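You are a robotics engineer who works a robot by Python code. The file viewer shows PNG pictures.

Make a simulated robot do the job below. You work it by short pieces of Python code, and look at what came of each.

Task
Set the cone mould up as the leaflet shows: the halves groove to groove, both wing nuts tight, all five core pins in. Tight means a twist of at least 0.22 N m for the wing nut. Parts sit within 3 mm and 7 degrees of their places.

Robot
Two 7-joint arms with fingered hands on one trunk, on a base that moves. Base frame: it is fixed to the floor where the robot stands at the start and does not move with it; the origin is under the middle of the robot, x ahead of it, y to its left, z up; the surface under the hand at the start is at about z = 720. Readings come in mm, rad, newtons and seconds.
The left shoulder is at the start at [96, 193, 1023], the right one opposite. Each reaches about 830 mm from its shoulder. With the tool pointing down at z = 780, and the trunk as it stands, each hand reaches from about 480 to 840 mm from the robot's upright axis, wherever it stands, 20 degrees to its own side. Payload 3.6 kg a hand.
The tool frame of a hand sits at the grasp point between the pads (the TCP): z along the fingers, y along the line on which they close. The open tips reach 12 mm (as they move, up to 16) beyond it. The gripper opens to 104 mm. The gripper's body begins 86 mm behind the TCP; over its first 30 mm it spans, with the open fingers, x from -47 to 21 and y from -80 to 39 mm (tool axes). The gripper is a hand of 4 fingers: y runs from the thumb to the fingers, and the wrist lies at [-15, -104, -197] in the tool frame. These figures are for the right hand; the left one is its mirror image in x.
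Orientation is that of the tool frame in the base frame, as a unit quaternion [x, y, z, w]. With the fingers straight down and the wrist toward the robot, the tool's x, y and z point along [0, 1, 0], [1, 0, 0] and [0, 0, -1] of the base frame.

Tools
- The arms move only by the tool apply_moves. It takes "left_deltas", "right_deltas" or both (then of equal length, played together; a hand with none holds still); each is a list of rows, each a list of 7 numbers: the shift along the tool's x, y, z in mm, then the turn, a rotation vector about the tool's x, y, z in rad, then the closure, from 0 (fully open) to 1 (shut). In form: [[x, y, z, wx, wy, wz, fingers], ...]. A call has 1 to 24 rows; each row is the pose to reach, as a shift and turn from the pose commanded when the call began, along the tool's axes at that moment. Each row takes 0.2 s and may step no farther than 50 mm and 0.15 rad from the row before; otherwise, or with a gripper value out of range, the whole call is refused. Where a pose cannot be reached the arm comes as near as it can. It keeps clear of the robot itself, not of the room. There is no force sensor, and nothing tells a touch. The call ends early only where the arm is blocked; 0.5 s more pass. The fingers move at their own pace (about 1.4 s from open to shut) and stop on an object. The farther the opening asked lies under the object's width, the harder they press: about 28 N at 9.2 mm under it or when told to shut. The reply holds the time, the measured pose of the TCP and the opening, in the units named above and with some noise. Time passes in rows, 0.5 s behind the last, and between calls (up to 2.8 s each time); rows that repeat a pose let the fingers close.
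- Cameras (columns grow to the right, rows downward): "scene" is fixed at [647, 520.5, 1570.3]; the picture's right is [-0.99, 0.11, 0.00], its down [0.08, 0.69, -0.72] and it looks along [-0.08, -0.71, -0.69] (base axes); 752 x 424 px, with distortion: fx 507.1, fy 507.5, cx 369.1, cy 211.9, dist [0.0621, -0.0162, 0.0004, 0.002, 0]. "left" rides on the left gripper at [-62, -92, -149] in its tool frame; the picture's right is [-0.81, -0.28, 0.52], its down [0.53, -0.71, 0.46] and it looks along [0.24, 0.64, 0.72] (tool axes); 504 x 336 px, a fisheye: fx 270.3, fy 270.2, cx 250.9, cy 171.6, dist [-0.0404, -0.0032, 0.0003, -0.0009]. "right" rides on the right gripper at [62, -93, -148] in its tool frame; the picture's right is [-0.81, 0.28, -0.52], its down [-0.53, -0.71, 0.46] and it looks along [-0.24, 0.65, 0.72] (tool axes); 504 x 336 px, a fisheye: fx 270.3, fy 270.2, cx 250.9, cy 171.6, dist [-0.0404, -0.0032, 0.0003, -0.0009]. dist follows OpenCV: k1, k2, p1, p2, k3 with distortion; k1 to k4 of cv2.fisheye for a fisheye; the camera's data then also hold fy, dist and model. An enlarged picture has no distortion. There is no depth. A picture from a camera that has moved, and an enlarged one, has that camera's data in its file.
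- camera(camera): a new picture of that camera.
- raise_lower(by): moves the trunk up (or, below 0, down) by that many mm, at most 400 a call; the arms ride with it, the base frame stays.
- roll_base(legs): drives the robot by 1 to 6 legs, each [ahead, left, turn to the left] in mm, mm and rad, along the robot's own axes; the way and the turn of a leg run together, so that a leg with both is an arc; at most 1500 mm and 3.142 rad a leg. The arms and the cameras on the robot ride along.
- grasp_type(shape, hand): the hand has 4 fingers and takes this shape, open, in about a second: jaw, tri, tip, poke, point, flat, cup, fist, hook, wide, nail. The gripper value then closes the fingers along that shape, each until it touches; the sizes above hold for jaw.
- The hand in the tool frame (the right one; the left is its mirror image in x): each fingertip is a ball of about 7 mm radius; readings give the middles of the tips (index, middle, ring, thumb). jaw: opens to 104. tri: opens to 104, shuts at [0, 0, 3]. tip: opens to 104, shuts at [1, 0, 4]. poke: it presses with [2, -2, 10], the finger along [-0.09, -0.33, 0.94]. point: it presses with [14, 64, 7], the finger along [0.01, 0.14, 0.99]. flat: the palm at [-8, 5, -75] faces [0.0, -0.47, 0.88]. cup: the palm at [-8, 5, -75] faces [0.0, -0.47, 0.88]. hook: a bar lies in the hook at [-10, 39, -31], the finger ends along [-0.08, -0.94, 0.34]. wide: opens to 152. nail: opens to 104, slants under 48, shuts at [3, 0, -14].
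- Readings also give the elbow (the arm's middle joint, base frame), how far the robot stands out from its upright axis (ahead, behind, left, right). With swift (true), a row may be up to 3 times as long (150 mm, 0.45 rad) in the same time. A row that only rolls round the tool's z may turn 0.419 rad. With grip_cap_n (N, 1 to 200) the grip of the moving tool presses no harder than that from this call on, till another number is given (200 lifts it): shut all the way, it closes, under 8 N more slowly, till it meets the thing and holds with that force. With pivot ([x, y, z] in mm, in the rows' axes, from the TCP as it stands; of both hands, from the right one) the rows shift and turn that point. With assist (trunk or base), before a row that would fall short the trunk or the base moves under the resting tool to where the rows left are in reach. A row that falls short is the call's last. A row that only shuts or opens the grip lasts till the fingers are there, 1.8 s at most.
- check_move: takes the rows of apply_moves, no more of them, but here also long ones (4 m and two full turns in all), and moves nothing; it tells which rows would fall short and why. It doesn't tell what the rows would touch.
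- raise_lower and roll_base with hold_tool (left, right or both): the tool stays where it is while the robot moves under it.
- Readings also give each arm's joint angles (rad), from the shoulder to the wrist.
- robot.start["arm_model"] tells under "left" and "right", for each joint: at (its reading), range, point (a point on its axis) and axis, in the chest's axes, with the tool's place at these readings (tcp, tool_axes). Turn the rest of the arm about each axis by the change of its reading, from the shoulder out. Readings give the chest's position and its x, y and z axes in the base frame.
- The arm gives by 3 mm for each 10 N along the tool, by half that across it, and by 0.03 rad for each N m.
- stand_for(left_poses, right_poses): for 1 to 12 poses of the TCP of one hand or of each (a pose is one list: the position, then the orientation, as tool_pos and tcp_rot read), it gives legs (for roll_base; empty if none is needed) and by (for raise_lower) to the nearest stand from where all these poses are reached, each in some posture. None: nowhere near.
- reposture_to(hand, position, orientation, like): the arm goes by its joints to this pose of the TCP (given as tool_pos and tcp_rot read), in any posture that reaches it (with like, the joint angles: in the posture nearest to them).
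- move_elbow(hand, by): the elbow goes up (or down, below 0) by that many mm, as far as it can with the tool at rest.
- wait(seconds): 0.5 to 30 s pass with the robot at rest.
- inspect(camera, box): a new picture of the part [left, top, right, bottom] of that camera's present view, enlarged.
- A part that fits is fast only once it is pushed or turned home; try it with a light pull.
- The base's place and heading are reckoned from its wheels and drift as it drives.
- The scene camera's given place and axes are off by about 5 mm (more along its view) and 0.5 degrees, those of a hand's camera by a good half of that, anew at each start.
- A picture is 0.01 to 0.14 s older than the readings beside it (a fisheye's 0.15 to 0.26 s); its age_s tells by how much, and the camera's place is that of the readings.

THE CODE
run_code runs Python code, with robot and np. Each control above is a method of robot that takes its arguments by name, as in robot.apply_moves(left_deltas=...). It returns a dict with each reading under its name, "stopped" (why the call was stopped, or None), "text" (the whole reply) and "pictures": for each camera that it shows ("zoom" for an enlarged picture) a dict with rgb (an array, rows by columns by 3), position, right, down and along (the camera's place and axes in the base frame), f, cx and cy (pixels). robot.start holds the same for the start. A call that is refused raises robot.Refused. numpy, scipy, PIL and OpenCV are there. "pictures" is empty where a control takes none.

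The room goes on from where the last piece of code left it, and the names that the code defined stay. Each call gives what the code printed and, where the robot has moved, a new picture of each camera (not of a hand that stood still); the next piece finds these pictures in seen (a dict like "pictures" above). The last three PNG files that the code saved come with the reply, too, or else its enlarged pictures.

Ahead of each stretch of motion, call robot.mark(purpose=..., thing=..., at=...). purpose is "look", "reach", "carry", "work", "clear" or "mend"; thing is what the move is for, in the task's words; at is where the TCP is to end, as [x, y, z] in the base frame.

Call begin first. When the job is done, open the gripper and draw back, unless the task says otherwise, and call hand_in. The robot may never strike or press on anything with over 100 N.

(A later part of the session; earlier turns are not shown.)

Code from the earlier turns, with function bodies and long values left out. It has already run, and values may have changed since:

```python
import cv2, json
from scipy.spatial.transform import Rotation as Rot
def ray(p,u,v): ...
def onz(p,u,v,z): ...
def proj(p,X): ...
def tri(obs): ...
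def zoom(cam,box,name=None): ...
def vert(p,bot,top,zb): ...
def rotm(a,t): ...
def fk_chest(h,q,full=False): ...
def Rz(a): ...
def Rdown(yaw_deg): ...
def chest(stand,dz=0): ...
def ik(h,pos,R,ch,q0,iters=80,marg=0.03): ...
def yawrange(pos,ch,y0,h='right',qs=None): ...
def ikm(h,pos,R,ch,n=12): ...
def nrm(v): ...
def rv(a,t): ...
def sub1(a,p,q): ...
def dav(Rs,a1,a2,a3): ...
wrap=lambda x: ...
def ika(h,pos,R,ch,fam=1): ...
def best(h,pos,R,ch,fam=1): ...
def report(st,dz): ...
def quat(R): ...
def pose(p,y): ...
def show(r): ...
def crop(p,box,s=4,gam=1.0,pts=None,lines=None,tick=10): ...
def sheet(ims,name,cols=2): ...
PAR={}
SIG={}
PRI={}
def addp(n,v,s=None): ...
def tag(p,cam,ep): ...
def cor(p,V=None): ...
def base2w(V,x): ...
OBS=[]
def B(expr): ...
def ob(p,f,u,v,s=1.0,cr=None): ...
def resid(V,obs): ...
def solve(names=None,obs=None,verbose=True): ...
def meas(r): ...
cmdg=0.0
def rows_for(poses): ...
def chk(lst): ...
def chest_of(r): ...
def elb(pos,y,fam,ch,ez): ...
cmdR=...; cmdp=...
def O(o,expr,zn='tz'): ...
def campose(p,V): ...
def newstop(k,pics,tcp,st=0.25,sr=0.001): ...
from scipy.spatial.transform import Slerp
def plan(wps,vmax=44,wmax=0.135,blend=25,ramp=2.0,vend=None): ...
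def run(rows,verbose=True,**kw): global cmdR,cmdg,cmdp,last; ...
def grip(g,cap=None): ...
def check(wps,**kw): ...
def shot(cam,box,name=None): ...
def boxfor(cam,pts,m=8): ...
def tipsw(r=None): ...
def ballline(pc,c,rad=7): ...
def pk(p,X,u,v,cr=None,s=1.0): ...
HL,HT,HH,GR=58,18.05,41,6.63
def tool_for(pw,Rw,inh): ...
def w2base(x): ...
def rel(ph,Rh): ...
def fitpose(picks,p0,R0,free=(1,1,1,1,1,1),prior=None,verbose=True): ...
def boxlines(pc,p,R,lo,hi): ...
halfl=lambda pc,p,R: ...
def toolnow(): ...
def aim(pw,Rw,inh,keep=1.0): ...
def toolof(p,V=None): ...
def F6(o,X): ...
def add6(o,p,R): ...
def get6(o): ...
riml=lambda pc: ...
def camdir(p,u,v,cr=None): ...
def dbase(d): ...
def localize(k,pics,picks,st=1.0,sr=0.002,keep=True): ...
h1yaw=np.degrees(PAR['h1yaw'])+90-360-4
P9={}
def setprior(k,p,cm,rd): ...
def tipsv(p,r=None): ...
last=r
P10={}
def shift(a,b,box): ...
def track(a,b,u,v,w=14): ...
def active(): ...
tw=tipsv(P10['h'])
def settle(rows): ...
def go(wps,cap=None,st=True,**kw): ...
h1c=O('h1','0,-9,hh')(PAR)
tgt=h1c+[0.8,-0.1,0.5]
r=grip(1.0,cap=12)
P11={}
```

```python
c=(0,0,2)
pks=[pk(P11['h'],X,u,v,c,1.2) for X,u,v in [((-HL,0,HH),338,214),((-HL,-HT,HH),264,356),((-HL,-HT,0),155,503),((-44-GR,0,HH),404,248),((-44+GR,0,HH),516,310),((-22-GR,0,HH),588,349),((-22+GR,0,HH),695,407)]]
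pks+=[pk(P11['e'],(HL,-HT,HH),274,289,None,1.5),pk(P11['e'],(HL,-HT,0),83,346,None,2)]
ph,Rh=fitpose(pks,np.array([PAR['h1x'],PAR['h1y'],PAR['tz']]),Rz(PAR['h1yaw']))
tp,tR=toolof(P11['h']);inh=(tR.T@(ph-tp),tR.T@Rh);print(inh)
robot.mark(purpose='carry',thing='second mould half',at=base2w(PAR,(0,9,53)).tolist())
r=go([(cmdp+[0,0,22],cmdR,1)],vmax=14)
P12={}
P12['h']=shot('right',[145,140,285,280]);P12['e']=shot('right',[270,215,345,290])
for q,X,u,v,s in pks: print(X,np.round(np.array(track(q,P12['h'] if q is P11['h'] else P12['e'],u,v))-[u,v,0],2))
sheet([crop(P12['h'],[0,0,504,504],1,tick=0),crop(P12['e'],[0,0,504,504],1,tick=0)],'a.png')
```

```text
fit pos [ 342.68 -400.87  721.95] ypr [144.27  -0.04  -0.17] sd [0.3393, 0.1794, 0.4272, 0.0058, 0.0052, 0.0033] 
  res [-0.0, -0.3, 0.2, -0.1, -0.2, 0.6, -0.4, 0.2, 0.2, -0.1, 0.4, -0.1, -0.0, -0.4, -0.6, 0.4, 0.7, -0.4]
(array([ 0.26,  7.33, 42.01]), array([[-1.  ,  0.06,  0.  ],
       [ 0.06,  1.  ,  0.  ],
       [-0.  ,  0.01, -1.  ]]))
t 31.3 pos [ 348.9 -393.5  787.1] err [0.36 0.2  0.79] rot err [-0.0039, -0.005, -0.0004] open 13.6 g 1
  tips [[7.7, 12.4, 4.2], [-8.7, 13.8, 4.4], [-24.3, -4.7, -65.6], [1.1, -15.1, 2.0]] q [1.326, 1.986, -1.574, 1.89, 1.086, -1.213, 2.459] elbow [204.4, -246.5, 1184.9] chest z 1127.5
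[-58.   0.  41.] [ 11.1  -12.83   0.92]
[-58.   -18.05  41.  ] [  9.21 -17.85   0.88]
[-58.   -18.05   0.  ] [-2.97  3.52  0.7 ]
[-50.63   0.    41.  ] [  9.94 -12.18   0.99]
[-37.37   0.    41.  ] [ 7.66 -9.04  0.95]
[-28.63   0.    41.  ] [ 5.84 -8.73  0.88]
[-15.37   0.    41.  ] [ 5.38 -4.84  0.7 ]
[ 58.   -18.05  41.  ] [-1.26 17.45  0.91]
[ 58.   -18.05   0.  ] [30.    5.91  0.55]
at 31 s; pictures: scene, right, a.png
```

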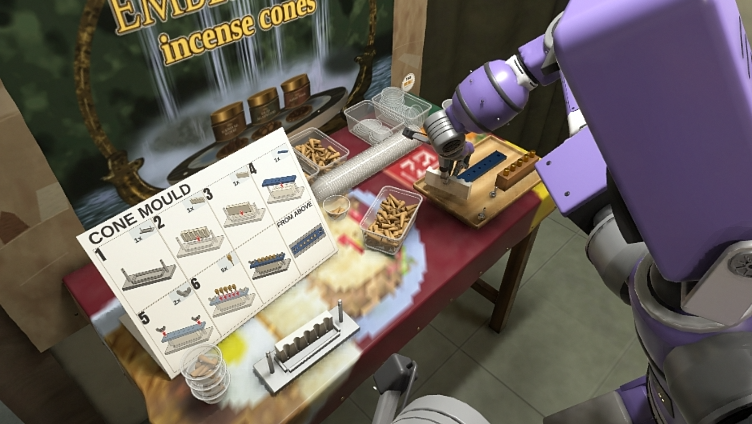

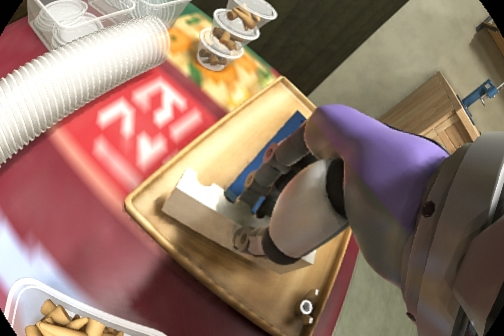

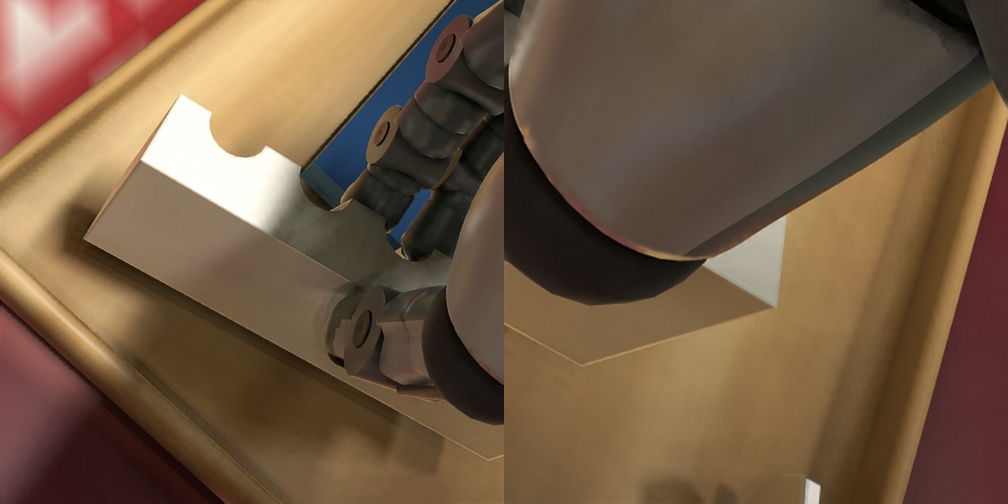

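```python
pks=[pk(P12['h'],X,u,v,None,1.2) for X,u,v in [((-HL,0,HH),180,94),((-HL,-HT,HH),140.5,160),((-HL,-HT,0),84,238),((-44-GR,0,HH),211.5,111.5),((-44+GR,0,HH),265.5,145.5),((-22-GR,0,HH),300,165.5)]]
pks+=[pk(P12['e'],(HL,-HT,HH),273,307,None,1.5),pk(P12['e'],(HL,-HT,0),78,366,None,1.5)]
ph,Rh=fitpose(pks,ph+[0,0,22],Rh)
tp,tR=toolof(P12['h']);inh=(tR.T@(ph-tp),tR.T@Rh);print(inh)
Rb=Rz(PAR['byaw']);R2=Rb@Rz(np.pi)
pT,RT=tool_for(base2w(PAR,(0,7.5,18)),R2,inh);print(pT,RT)
wps=[(cmdp+[0,0,55],cmdR,1),([520,-200,868],-90,1),(pT+[-4,0,78],RT,1),(pT,RT,1)]
rows=settle(plan(wps,blend=36,vend=3.5,vmax=40));print(len(rows))
for p,R,g in rows[-8:]: print(w2base(p+R@inh[0]))
t=robot.check_move(right_deltas=rows_for(rows))['text'];print(t)
```

```text
fit pos [ 342.42 -400.61  744.09] ypr [140.96   0.05  -1.22] sd [0.3318, 0.1511, 0.4242, 0.0053, 0.005, 0.0034] 
  res [0.1, -0.6, -0.1, -0.8, -0.9, 0.1, -0.2, 0.6, 0.3, -0.0, 0.7, 1.1, -1.1, 0.0, 1.3, -0.2]
(array([-0.35,  7.31, 41.87]), array([[-1.  ,  0.  ,  0.  ],
       [ 0.  ,  1.  ,  0.02],
       [-0.  ,  0.02, -1.  ]]))
[693.03  15.41 791.41] [[ 0.81  0.58  0.02]
 [ 0.58 -0.81 -0.02]
 [ 0.    0.02 -1.  ]]
21
[-88.21 -13.94  95.49]
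[-51.33  -3.65  95.69]
[-17.09   5.82  93.05]
[-2.69  8.87 69.12]
[-0.99  8.21 41.69]
[-0.27  7.69 24.46]
[-0.01  7.51 18.25]
[ 0.   7.5 18. ]
every row is in reach
right fingertips at the last pose, as now bent (base frame): [[707.0, 9.0, 788.0], [693.0, 0.0, 788.0], [669.0, 6.0, 856.0], [685.0, 28.0, 788.0]]
at 31 s; pictures: scene
```

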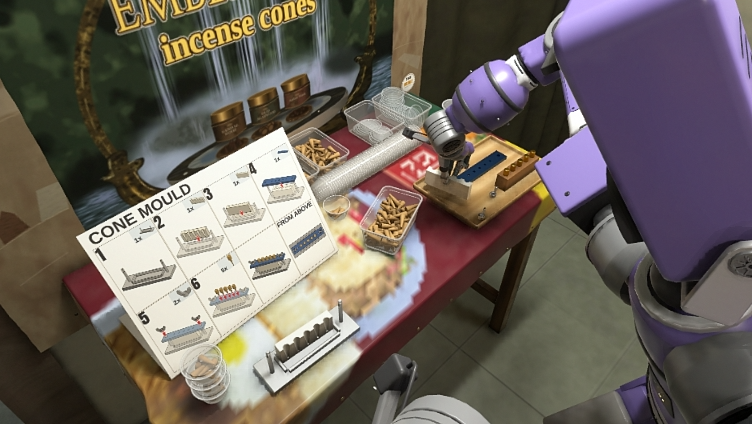

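```python
robot.mark(purpose='carry',thing='second mould half',at=pT.tolist())
r=run(rows)
P13={}
P13['B']=shot('right',[115,140,245,270]);P13['A']=shot('right',[245,225,355,335]);P13['s']=shot('scene',[255,315,360,385])
crop(P13['B'],[0,0,504,504],2,gam=0.8).save('a.png');crop(P13['A'],[0,0,504,504],2,gam=0.7).save('b.png');crop(P13['s'],[60,0,700,421],2,gam=0.7).save('c.png')
```

```text
t 35.7 pos [693.7  17.7 790.4] err [ 0.67  2.29 -1.01] rot err [-0.0008, 0.0005, -0.0008] open 13.2 g 1
  tips [[7.7, 12.4, 4.2], [-8.7, 13.8, 4.4], [-25.1, -3.0, -66.0], [-0.1, -15.1, 2.4]] q [1.792, 0.829, -1.609, 2.004, 0.688, -1.791, 2.152] elbow [491.8, -157.5, 1042.6] chest z 1127.3
at 36 s; pictures: scene, right, a.png, b.png, c.png
```

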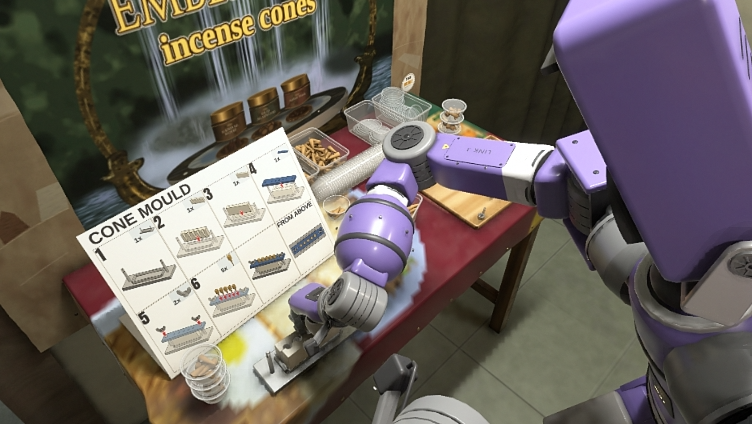

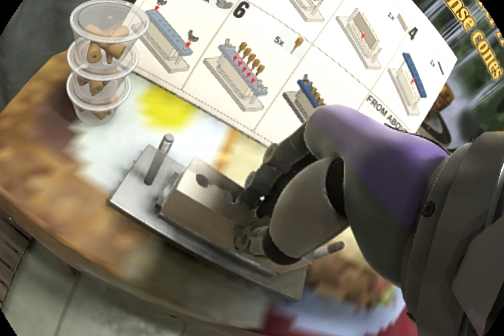

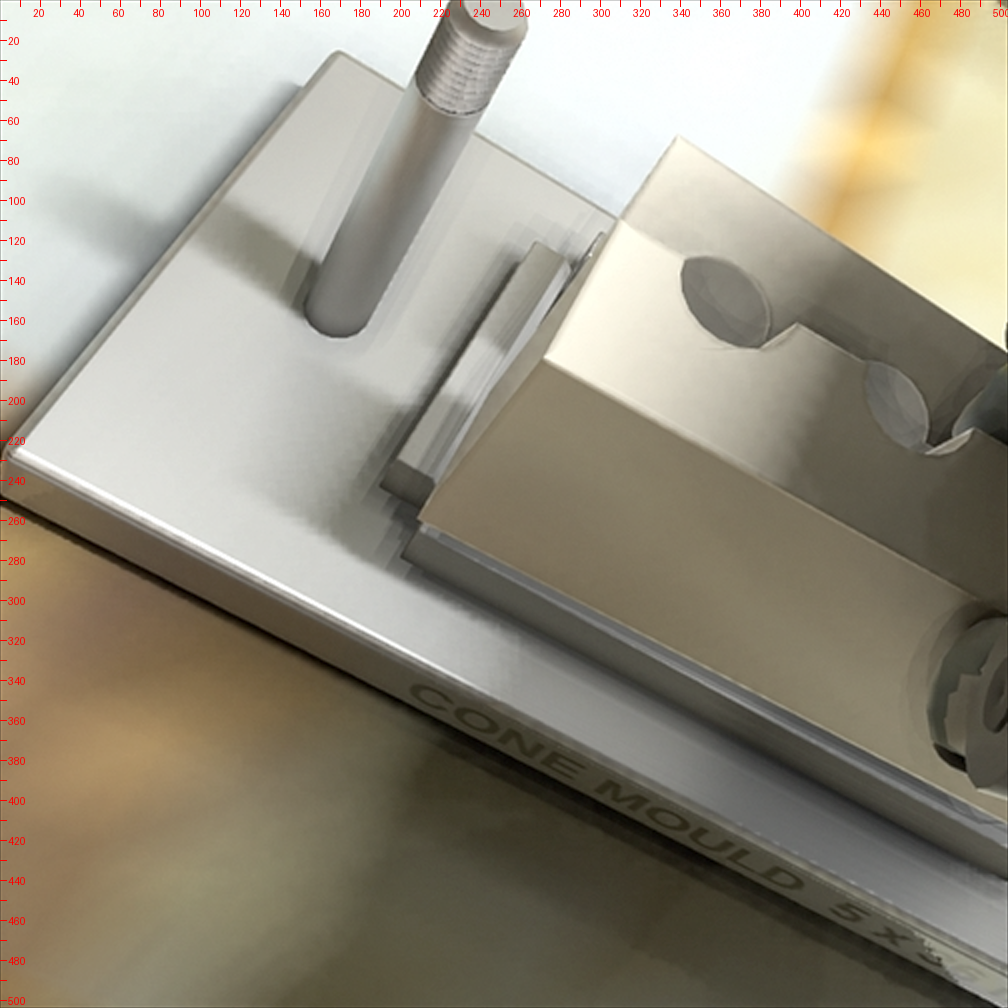

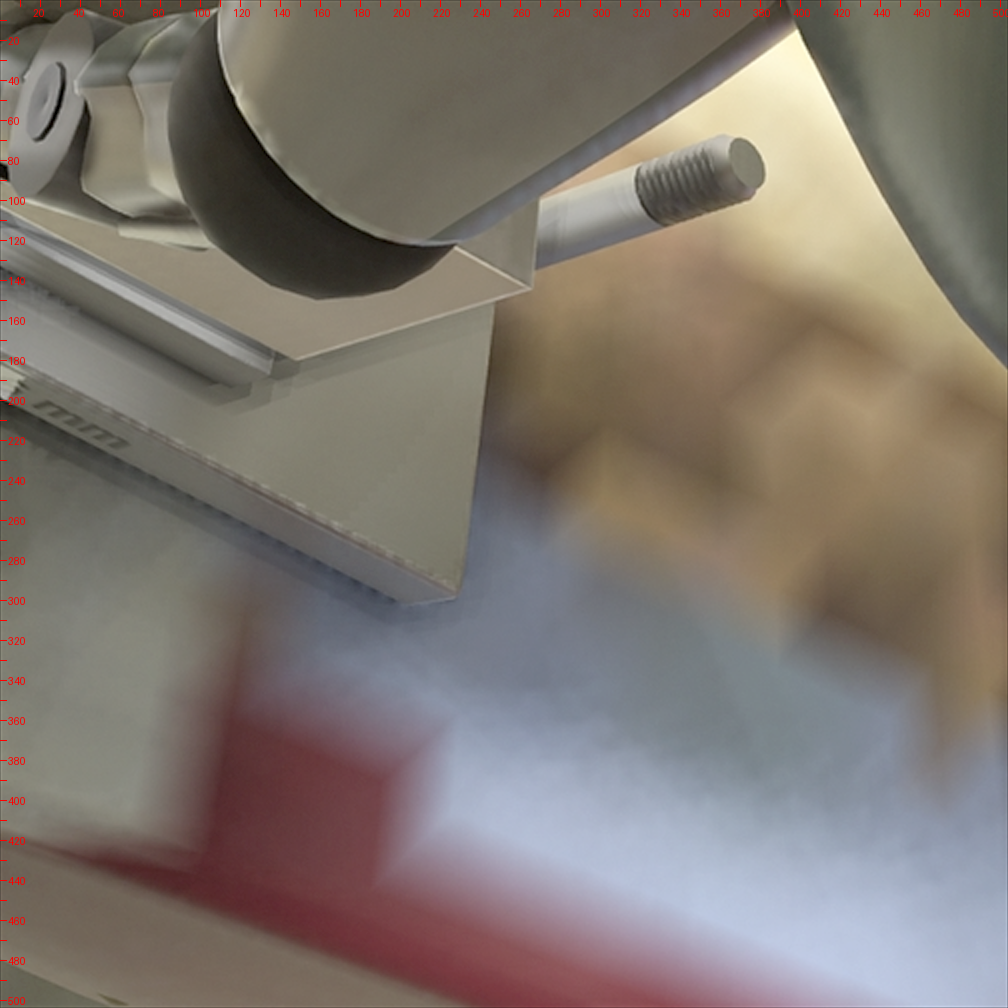

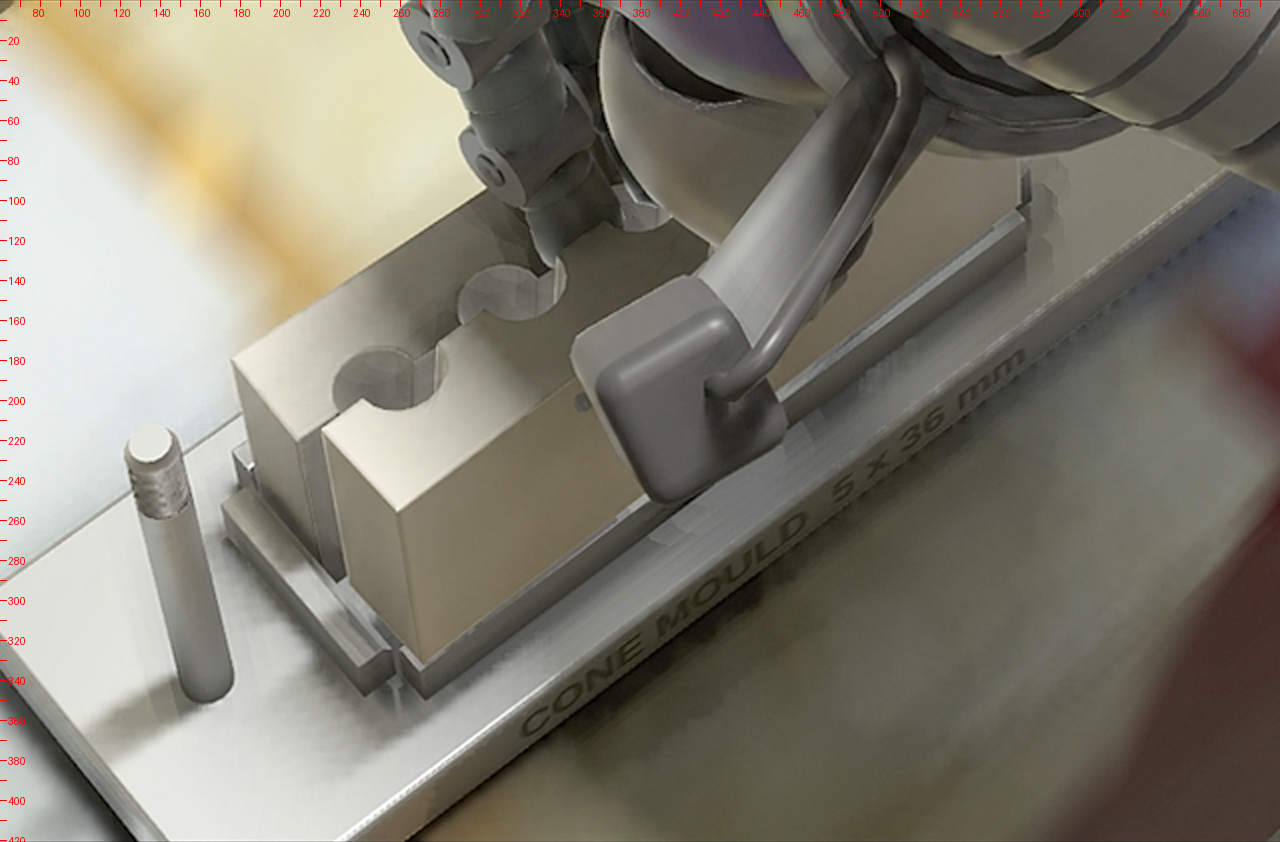

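```python
c=(0,0,2)
localize('k13',P13.values(),[(P13['B'],B(e),u,v,1.0,c) for e,u,v in [('sp,0,0',336,308),('pl+rt,-sl,rh',535,240),('pl+rt,sl,rh',398,459),('pl+rt,sl,0',380,483),('ll,pw+rt,0',401,556),('sp,0,hs',492,2)]]+[(P13['B'],O('s1','hl,-ht,hh','bz'),678,135,1.0,c)]+[(P13['A'],B(e),u,v,1.0,c) for e,u,v in [('-sp,0,hs',746,164),('-ll,pw+rt,rh',270,374)]])
print('vis-cmd',toolof(P13['B'],PAR)[0]-cmdp)
pks=[pk(P13['B'],X,u,v,c,1.2) for X,u,v in [((-HL,0,HH),619,218),((-HL,-HT,HH),543,357),((-HL,-HT,0),418,519),((-44+GR,0,HH),799,323),((-22+GR,0,HH),975,429)]]
pks+=[pk(P13['A'],X,u,v,c,1.2) for X,u,v in [((HL,-HT,HH),532,288),((HL,-HT,0),297,361)]]
pks+=[pk(P13['s'],X,u,v,(60,0,2),0.7) for X,u,v in [((-HL,0,HH),322,429),((-HL,-HT,HH),398,513),((-HL,-HT,0),422,663),((-HL,0,0),349,580),((-44+GR,0,HH),438,343)]]
ph,Rh=fitpose(pks,base2w(PAR,(0,7.5,18)),R2);rel(ph,Rh@Rz(np.pi))
tp,tR=toolof(P13['B'],PAR);inh=(tR.T@(ph-tp),tR.T@Rh);print(inh)
print('tips in base frame',w2base(tipsv(P13['B'])))
```

```text
k13_t0=0.4527(0.14) k13_t1=1.262(0.16) k13_t2=0.6949(0.25) k13_r0=8.578e-05(0.0017) k13_r1=3.959e-05(0.0017) k13_r2=0.0008666(0.0014)
rms 0.5802082078189147
vis-cmd [ 0.51  0.65 -0.49]
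fit pos [698.62  10.51 749.29] ypr [-142.33    1.17   -0.27] sd [0.1275, 0.2745, 0.3932, 0.0037, 0.0034, 0.0025] 
  res [-1.3, 1.9, -1.3, 2.6, -1.9, 1.3, -1.8, 1.5, -0.8, 0.5, 0.3, 0.9, 0.9, -0.2, -1.3, -1.5, -0.2, -3.2, 0.3, -1.5, -1.4, 0.1, -1.8, -1.5]
in base frame [ 1.92  8.56 17.56] ypr [ 2.02 -1.17  0.27]
(array([ 0.79,  6.44, 41.81]), array([[-1.  ,  0.04, -0.02],
       [ 0.04,  1.  ,  0.03],
       [ 0.02,  0.03, -1.  ]]))
tips in base frame [[  8.66   3.48  55.32]
 [ -7.75   2.18  55.1 ]
 [-24.27  20.81 125.01]
 [  1.04  31.07  56.42]]
at 36 s; pictures: none, as the robot has not moved
```

```python
def aim2(pw,Rw,inh,tpv):
    pT,RT=tool_for(pw,Rw,inh);tp,tR=tpv
    return pT+0.7*(cmdp-tp),RT
tpv=toolof(P13['B'],PAR)
a1=aim2(base2w(PAR,(0.1,5.5,13.8)),R2,inh,tpv);a2=aim2(base2w(PAR,(0.1,-1.3,13.5)),R2,inh,tpv)
robot.mark(purpose='carry',thing='second mould half',at=a2[0].tolist())
r=go([(*a1,1),(*a2,1)],vmax=2.5,blend=2,wmax=0.02)
P14={}
P14['B']=shot('right',[115,140,245,270]);P14['A']=shot('right',[255,225,365,335]);P14['s']=shot('scene',[255,315,360,385])
crop(P14['B'],[0,0,504,504],2,gam=0.8).save('a.png');crop(P14['A'],[0,0,504,504],2,gam=0.7).save('b.png');crop(P14['s'],[60,0,700,421],2,gam=0.7).save('c.png')
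```

```text
t 37.4 pos [698.4   7.8 787.8] err [0.16 0.44 0.62] rot err [0.0006, -0.0034, 0.0041] open 13.1 g 1
  tips [[7.7, 12.4, 4.2], [-8.7, 13.8, 4.4], [-25.1, -3.0, -66.0], [-0.1, -15.1, 2.4]] q [1.789, 0.824, -1.604, 1.963, 0.695, -1.798, 2.143] elbow [493.0, -154.7, 1037.0] chest z 1127.3
at 37 s; pictures: scene, right, a.png, b.png, c.png
```

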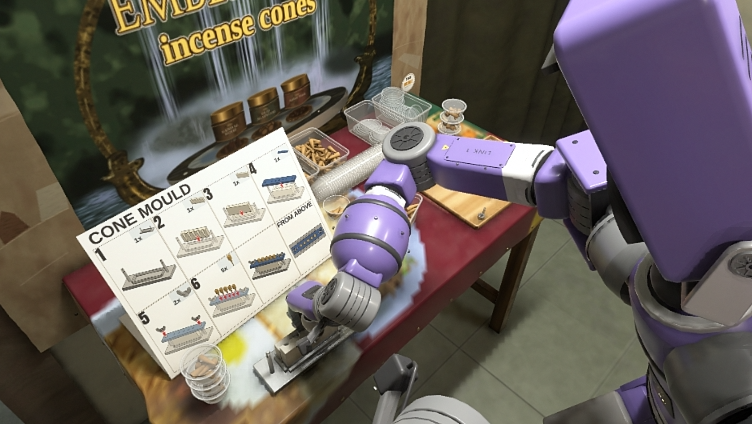

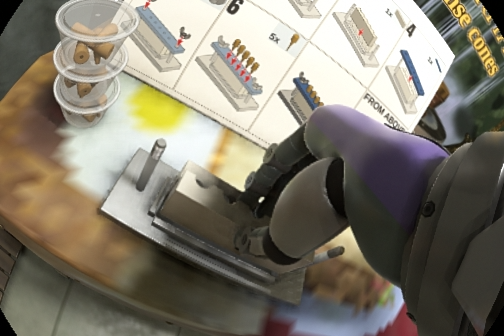

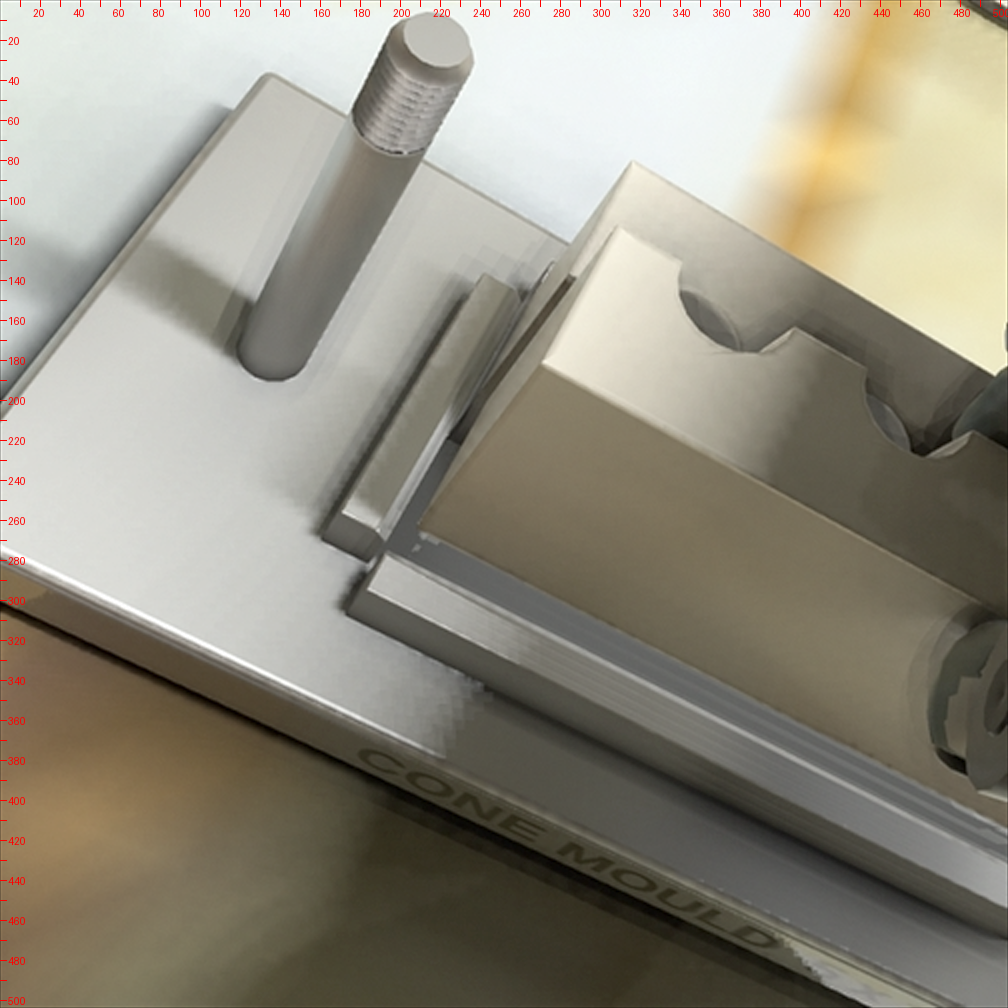

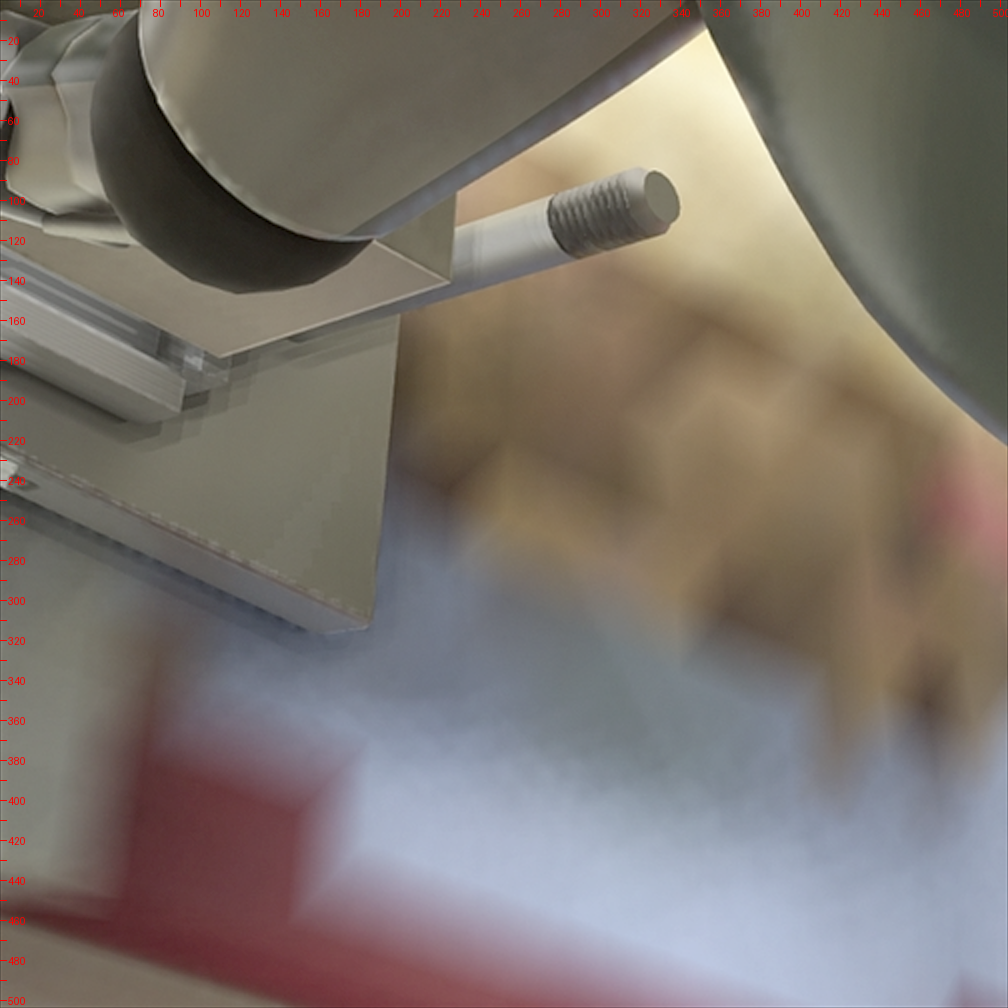

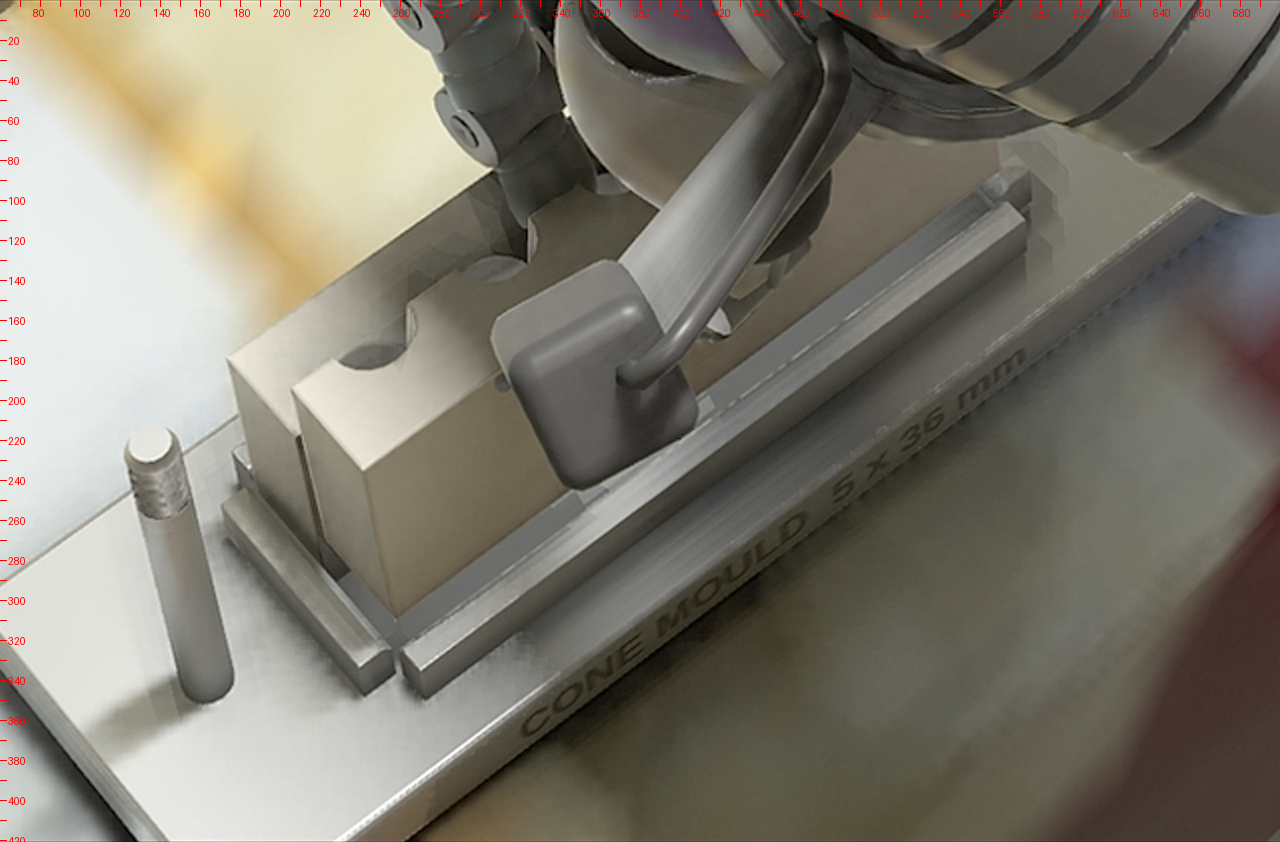

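```python
c=(0,0,2)
localize('k14',P14.values(),[(P14['B'],B(e),u,v,1.0,c) for e,u,v in [('sp,0,0',273,349),('pl+rt,-sl,rh',483,274),('pl+rt,sl,rh',341,511),('pl+rt,sl,0',321,537),('ll,pw+rt,0',345,612),('ll,pw+rt,rh',366,589),('sp,0,hs',436,41)]]+[(P14['A'],B(e),u,v,1.0,c) for e,u,v in [('-sp,0,hs',661,197),('-ll,pw+rt,rh',181,411)]])
print('vis-cmd',toolof(P14['B'],PAR)[0]-cmdp)
pks=[pk(P14['B'],X,u,v,c,1.2) for X,u,v in [((-HL,0,HH),617,226),((-HL,-HT,HH),542,364),((-HL,-HT,0),418,525),((-44+GR,0,HH),795,327),((-22+GR,0,HH),971,431)]]
pks+=[pk(P14['A'],X,u,v,c,1.2) for X,u,v in [((HL,-HT,HH),451,283),((HL,-HT,0),220,358)]]
pks+=[pk(P14['s'],X,u,v,(60,0,2),0.7) for X,u,v in [((-HL,0,HH),291,389),((-HL,-HT,HH),365,472),((-HL,-HT,0),395,623),((-44+GR,0,HH),408,303)]]
ph,Rh=fitpose(pks,base2w(PAR,(0,0,13)),R2);rel(ph,Rh@Rz(np.pi))
for X in [(-58,0,0),(58,0,0),(-58,-18,0),(58,-18,0)]: print(X,w2base(ph+Rh@X))
tp,tR=toolof(P14['B'],PAR);inh=(tR.T@(ph-tp),tR.T@Rh);print(inh)
print('tips in base frame',w2base(tipsv(P14['B'])))
zt=PAR['bz']+41.05
print('first half far top edge, scene:',[w2base(onz(cor(P14['s']),60+(u-.5)/2,(v-.5)/2,zt)) for u,v in [(227,361),(492,171)]])
print('right:',[w2base(onz(cor(P14['B']),(u-.5)/2,(v-.5)/2,zt)) for u,v in [(633,160),(995,373)]])
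print('before:',[w2base(onz(cor(P13['s']),60+(u-.5)/2,(v-.5)/2,zt)) for u,v in [(231,360),(486,186)]])
```

```text
k14_t0=-0.3104(0.12) k14_t1=1.651(0.15) k14_t2=-1.19(0.26) k14_r0=0.001313(0.0018) k14_r1=-0.0002533(0.0017) k14_r2=-0.0009298(0.0014)
rms 0.6204471470263286
vis-cmd [-0.87  0.69  0.23]
fit pos [701.34   1.58 745.2 ] ypr [-144.24   -0.2    -0.66] sd [0.1472, 0.3077, 0.4154, 0.0045, 0.004, 0.0028] 
  res [-0.3, -0.5, -0.4, -0.3, -1.3, 0.7, -0.3, 0.4, 0.5, -0.0, -1.0, 0.0, 0.3, -0.3, 0.4, -0.3, -0.5, -0.8, 0.8, -2.3, 0.2, 1.5]
in base frame [-1.08 -0.28 13.47] ypr [0.12 0.2  0.66]
(-58, 0, 0) [56.92 -0.16 13.27]
(58, 0, 0) [-59.08  -0.39  13.67]
(-58, -18, 0) [56.89 17.84 13.48]
(58, -18, 0) [-59.11  17.61  13.88]
(array([ 0.33,  6.22, 42.43]), array([[-1.  ,  0.04, -0.01],
       [ 0.04,  1.  ,  0.04],
       [ 0.01,  0.04, -1.  ]]))
tips in base frame [[  6.64  -5.51  51.77]
 [ -9.8   -6.31  51.85]
 [-24.52  13.31 121.89]
 [ -0.12  22.3   52.79]]
first half far top edge, scene: [array([ 57.98, -18.44,  41.05]), array([  9.52, -19.  ,  41.05])]
right: [array([ 57.69, -19.12,  41.05]), array([  8.89, -19.52,  41.05])]
before: [array([ 57.44, -18.19,  41.05]), array([ 11.76, -17.46,  41.05])]
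at 37 s; pictures: none, as the robot has not moved
```

```python
tgt=cmdp+dbase((1.1,0.4,-1.6))
robot.mark(purpose='carry',thing='second mould half',at=tgt.tolist())
r=go([(tgt,cmdR,1)],vmax=2,st=False)
r=grip(1.0,cap=1)
P15={}
P15['B']=shot('right',[115,140,245,270]);P15['A']=shot('right',[255,225,365,335]);P15['s']=shot('scene',[255,315,360,385])
sheet([crop(P15['B'],[0,0,504,504],1,gam=0.7,tick=0),crop(P15['A'],[0,0,504,504],1,gam=0.7,tick=0)],'a.png');crop(P15['s'],[60,0,700,421],2,gam=0.7).save('c.png')
```

```text
t 38.1 pos [698.8   7.5 787.7] err [-0.1  -0.83  2.12] rot err [-0.0013, -0.004, 0.0041] open 12.8 g 1
  tips [[8.0, 11.8, 4.2], [-8.7, 13.8, 4.4], [-25.1, -3.0, -66.0], [-0.1, -15.1, 2.4]] q [1.787, 0.822, -1.604, 1.962, 0.695, -1.798, 2.142] elbow [491.5, -156.0, 1041.8] chest z 1127.3
t 38.8 pos [697.4   8.4 787.9] err [-1.5   0.07  2.32] rot err [-0.0013, -0.004, 0.0041] open 14.1 g 1.0
  tips [[9.0, 11.5, 2.7], [-8.7, 13.8, 4.4], [-24.5, -4.6, -64.8], [0.3, -17.2, 2.9]] q [1.787, 0.822, -1.604, 1.96, 0.695, -1.798, 2.142] elbow [492.0, -155.6, 1037.9] chest z 1127.3
at 39 s; pictures: scene, a.png, c.png
```

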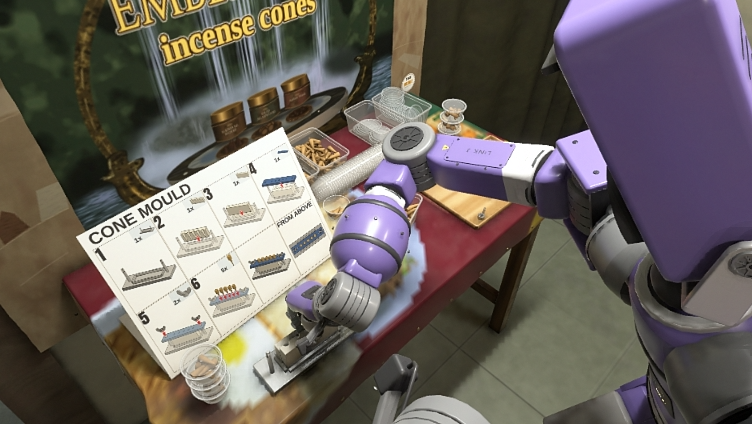

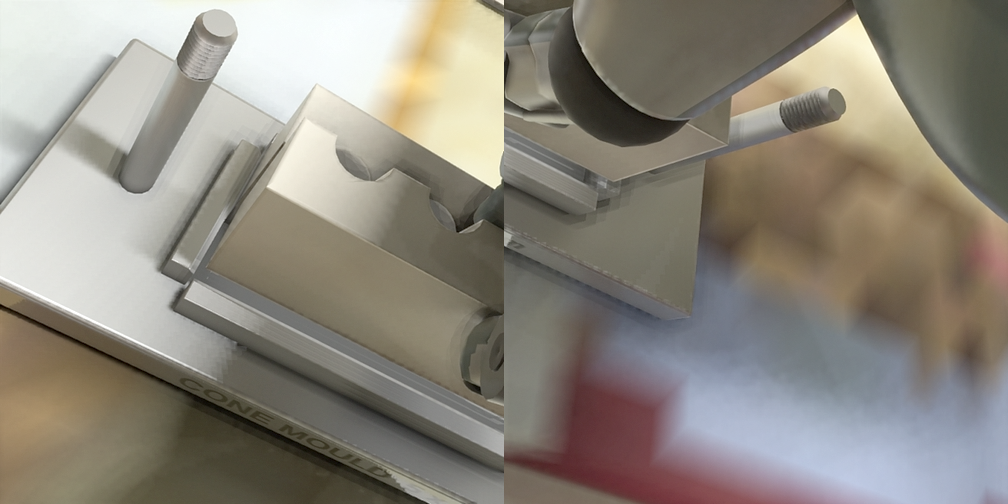

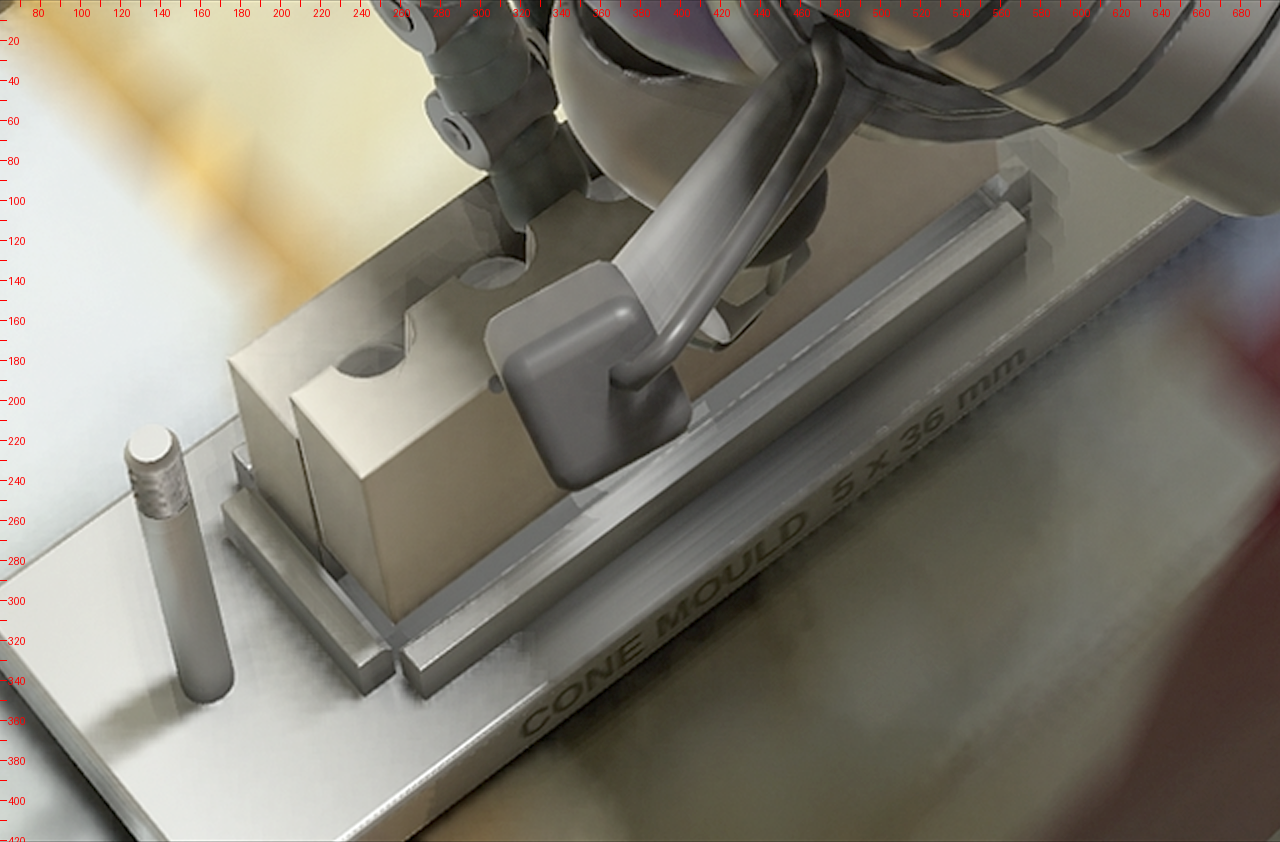

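```python
localize('k15',P15.values(),[(P15[k],f,*track(P14[k],P15[k],u,v)[:2],s) for k in 'BA' for (p,f,u,v,s) in OBS if p is P14[k]],keep=False)
print('vis-cmd',toolof(P15['B'],PAR)[0]-cmdp)
pks=[pk(P15['B'],X,u,v,None,1.5) for X,u,v in [((-HL,0,HH),305,118),((-HL,-HT,HH),267,188),((-HL,-HT,0),208.5,268),((-44+GR,0,HH),393.5,168)]]
pks+=[pk(P15['A'],X,u-504,v,None,1.5) for X,u,v in [((HL,-HT,HH),728,145),((HL,-HT,0),613,181)]]
pks+=[pk(P15['s'],X,u,v,(60,0,2),0.7) for X,u,v in [((-HL,0,HH),289,398),((-HL,-HT,HH),362,481),((-HL,-HT,0),393,628)]]
ph,Rh=fitpose(pks,base2w(PAR,(0,0,13)),R2);rel(ph,Rh@Rz(np.pi))
ends=[w2base(ph+Rh@X) for X in [(-58,-18,0),(58,-18,0)]];print(ends)
if abs(w2base(ph)[0])<0.9 and max(e[1] for e in ends)<18.7:
    r=grip(0.72)
    P16={}
    P16['B']=shot('right',[115,140,245,270]);P16['A']=shot('right',[255,225,365,335]);P16['s']=shot('scene',[255,315,360,385])
    sheet([crop(P16['B'],[0,0,504,504],1,gam=0.7,tick=0),crop(P16['A'],[0,0,504,504],1,gam=0.7,tick=0)],'a.png');crop(P16['s'],[60,0,700,421],2,gam=0.7).save('c.png')
```

```text
k15_t0=-0.2344(0.12) k15_t1=1.091(0.14) k15_t2=-0.2196(0.25) k15_r0=0.0005856(0.0017) k15_r1=2.495e-05(0.0017) k15_r2=-0.0006323(0.0014)
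rms 0.6929885076204155
vis-cmd [-0.81 -0.61  1.62]
fit pos [701.58   1.29 743.88] ypr [-144.38   -0.85   -0.22] sd [0.176, 0.3711, 0.5321, 0.0051, 0.0047, 0.0033] 
  res [-1.2, 0.0, -1.3, -0.3, -1.8, -0.2, -0.8, 0.5, -1.6, -0.1, 0.5, 0.0, 0.3, -0.7, -0.1, -0.7, 1.6, -2.1]
in base frame [-1.05 -0.66 12.15] ypr [-0.03  0.85  0.22]
[array([56.95, 17.31, 11.36]), array([-59.04,  17.37,  13.08])]
at 39 s; pictures: none, as the robot has not moved
```

```python
tgt=cmdp+dbase((1.0,0.3,1.3))
robot.mark(purpose='carry',thing='second mould half',at=tgt.tolist())
r=go([(tgt,cmdR,1)],vmax=2,cap=3)
P16={}
P16['B']=shot('right',[115,140,245,270]);P16['A']=shot('right',[255,225,365,335]);P16['s']=shot('scene',[255,315,360,385])
localize('k16',P16.values(),[(P16[k],f,*track(P14[k],P16[k],u,v)[:2],s) for k in 'BA' for (p,f,u,v,s) in OBS if p is P14[k]],keep=False)
print('vis-cmd',toolof(P16['B'],PAR)[0]-cmdp)
m={id(P15[k]):P16[k] for k in P15}
pks2=[(m[id(q)],X,*track(q,m[id(q)],u,v,8)[:2],s) for q,X,u,v,s in pks]
ph,Rh=fitpose(pks2,base2w(PAR,(0,0,13)),R2);rel(ph,Rh@Rz(np.pi))
print([w2base(ph+Rh@X) for X in [(-58,-18,0),(58,-18,0)]])
crop(P16['s'],[60,0,700,421],2,gam=0.7,lines=halfl(cor(P16['s']),ph,Rh)).save('c.png')
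```

```text
t 39.7 pos [698.9   9.5 788. ] err [-0.64  0.35  1.12] rot err [-0.0013, -0.004, 0.0041] open 12.6 g 1
  tips [[8.6, 13.7, 4.0], [-8.7, 13.8, 4.4], [-24.4, -5.8, -61.1], [0.3, -17.2, 2.9]] q [1.789, 0.82, -1.602, 1.96, 0.695, -1.801, 2.143] elbow [492.0, -155.6, 1037.9] chest z 1127.3
k16_t0=0.03958(0.12) k16_t1=-0.03512(0.14) k16_t2=0.04561(0.25) k16_r0=0.0009412(0.0017) k16_r1=-0.0008394(0.0017) k16_r2=-0.001421(0.0014)
rms 0.6822696364275093
vis-cmd [-1.35 -1.01  0.48]
fit pos [701.25  -0.76 741.61] ypr [-146.79   -3.47   -1.41] sd [0.1785, 0.3639, 0.5212, 0.0054, 0.0049, 0.0035] 
  res [1.5, -6.1, 1.0, -9.9, -0.9, 1.9, 0.1, -5.2, -3.5, -3.2, 0.5, 0.8, 31.4, 21.8, -14.0, -8.0, -4.1, -7.5]
in base frame [-2.52 -2.13  9.88] ypr [-2.44  3.47  1.41]
[array([56.12, 13.38,  6.82]), array([-59.57,  18.31,  13.84])]
at 40 s; pictures: scene, c.png
```

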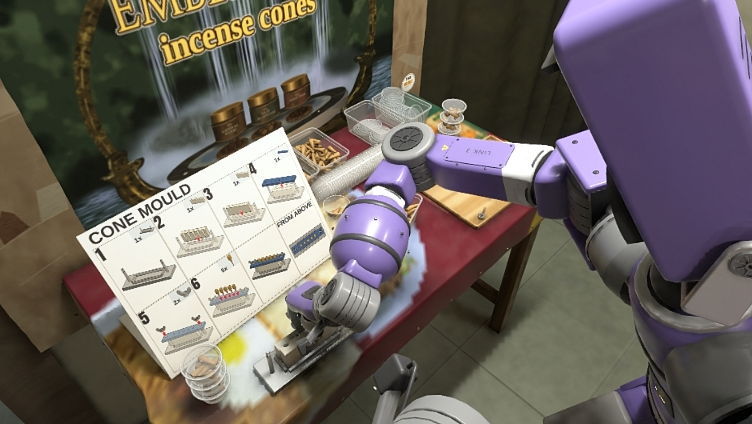

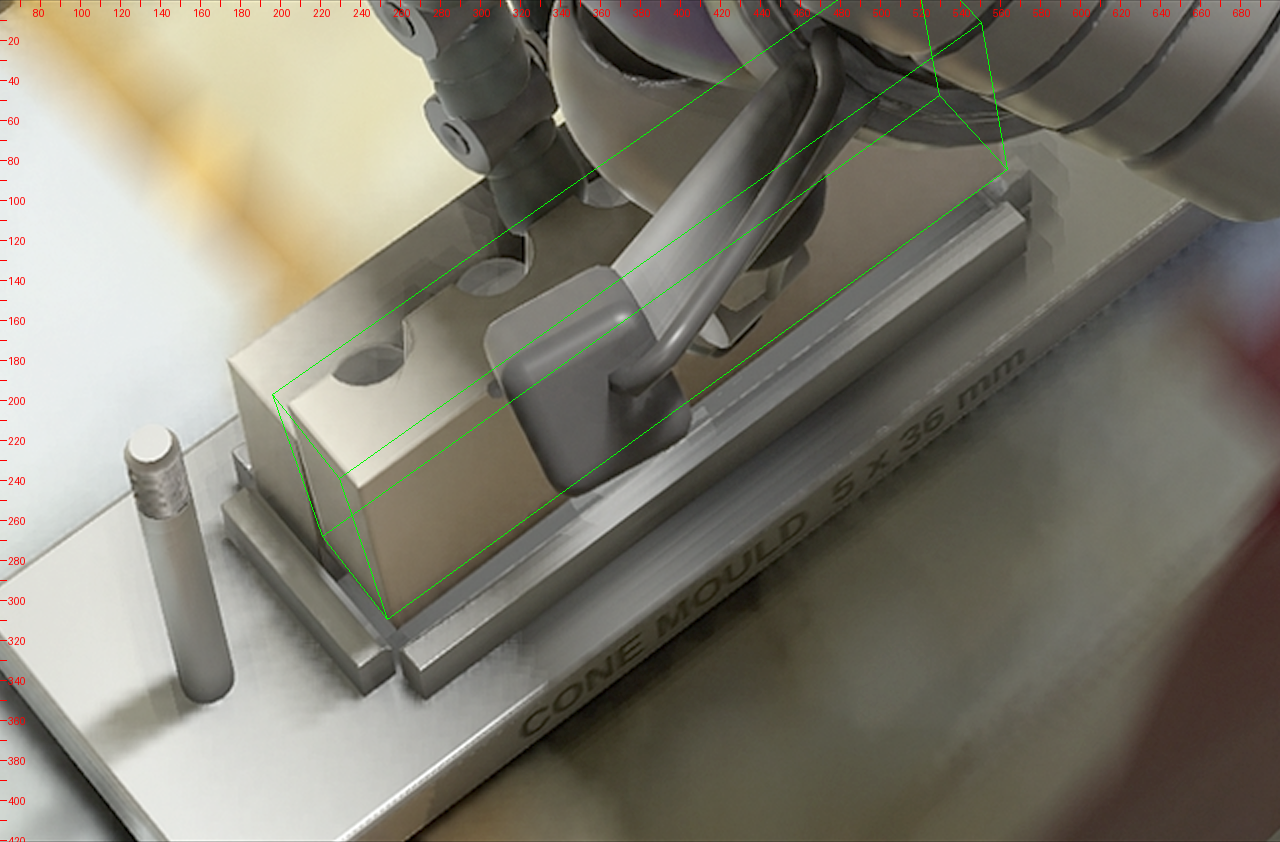

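```python
pks3=[x for x in pks2 if x[0]['cam']=='right']+[pk(P16['s'],X,u,v,(60,0,2),0.7) for X,u,v in [((-HL,0,HH),288,406),((-HL,-HT,HH),359,489),((-HL,-HT,0),393,632)]]
ph,Rh=fitpose(pks3,base2w(PAR,(0,0,13)),R2);rel(ph,Rh@Rz(np.pi))
print([w2base(ph+Rh@X) for X in [(-58,-18,0),(58,-18,0)]])
sheet([crop(P16[k],[0,0,504,504],1,gam=0.7,tick=0,lines=halfl(cor(P16[k]),ph,Rh)) for k in 'BA']+[crop(P16[k],[0,0,504,504],1,gam=0.7,tick=0) for k in 'BA'],'a.png')
```

```text
fit pos [701.41   0.55 743.55] ypr [-145.09   -2.23    1.08] sd [0.1757, 0.3665, 0.5286, 0.0051, 0.0047, 0.0033] 
  res [-1.0, -0.7, -1.7, -0.5, -3.8, 5.5, -0.6, 0.2, -2.5, 1.0, 0.2, -1.2, -0.4, -1.6, -0.1, 0.0, 0.7, -4.9]
in base frame [-1.62 -1.16 11.82] ypr [-0.74  2.23 -1.08]
[array([56.55, 16.09,  9.22]), array([-59.36,  17.59,  13.74])]
at 40 s; pictures: a.png
```

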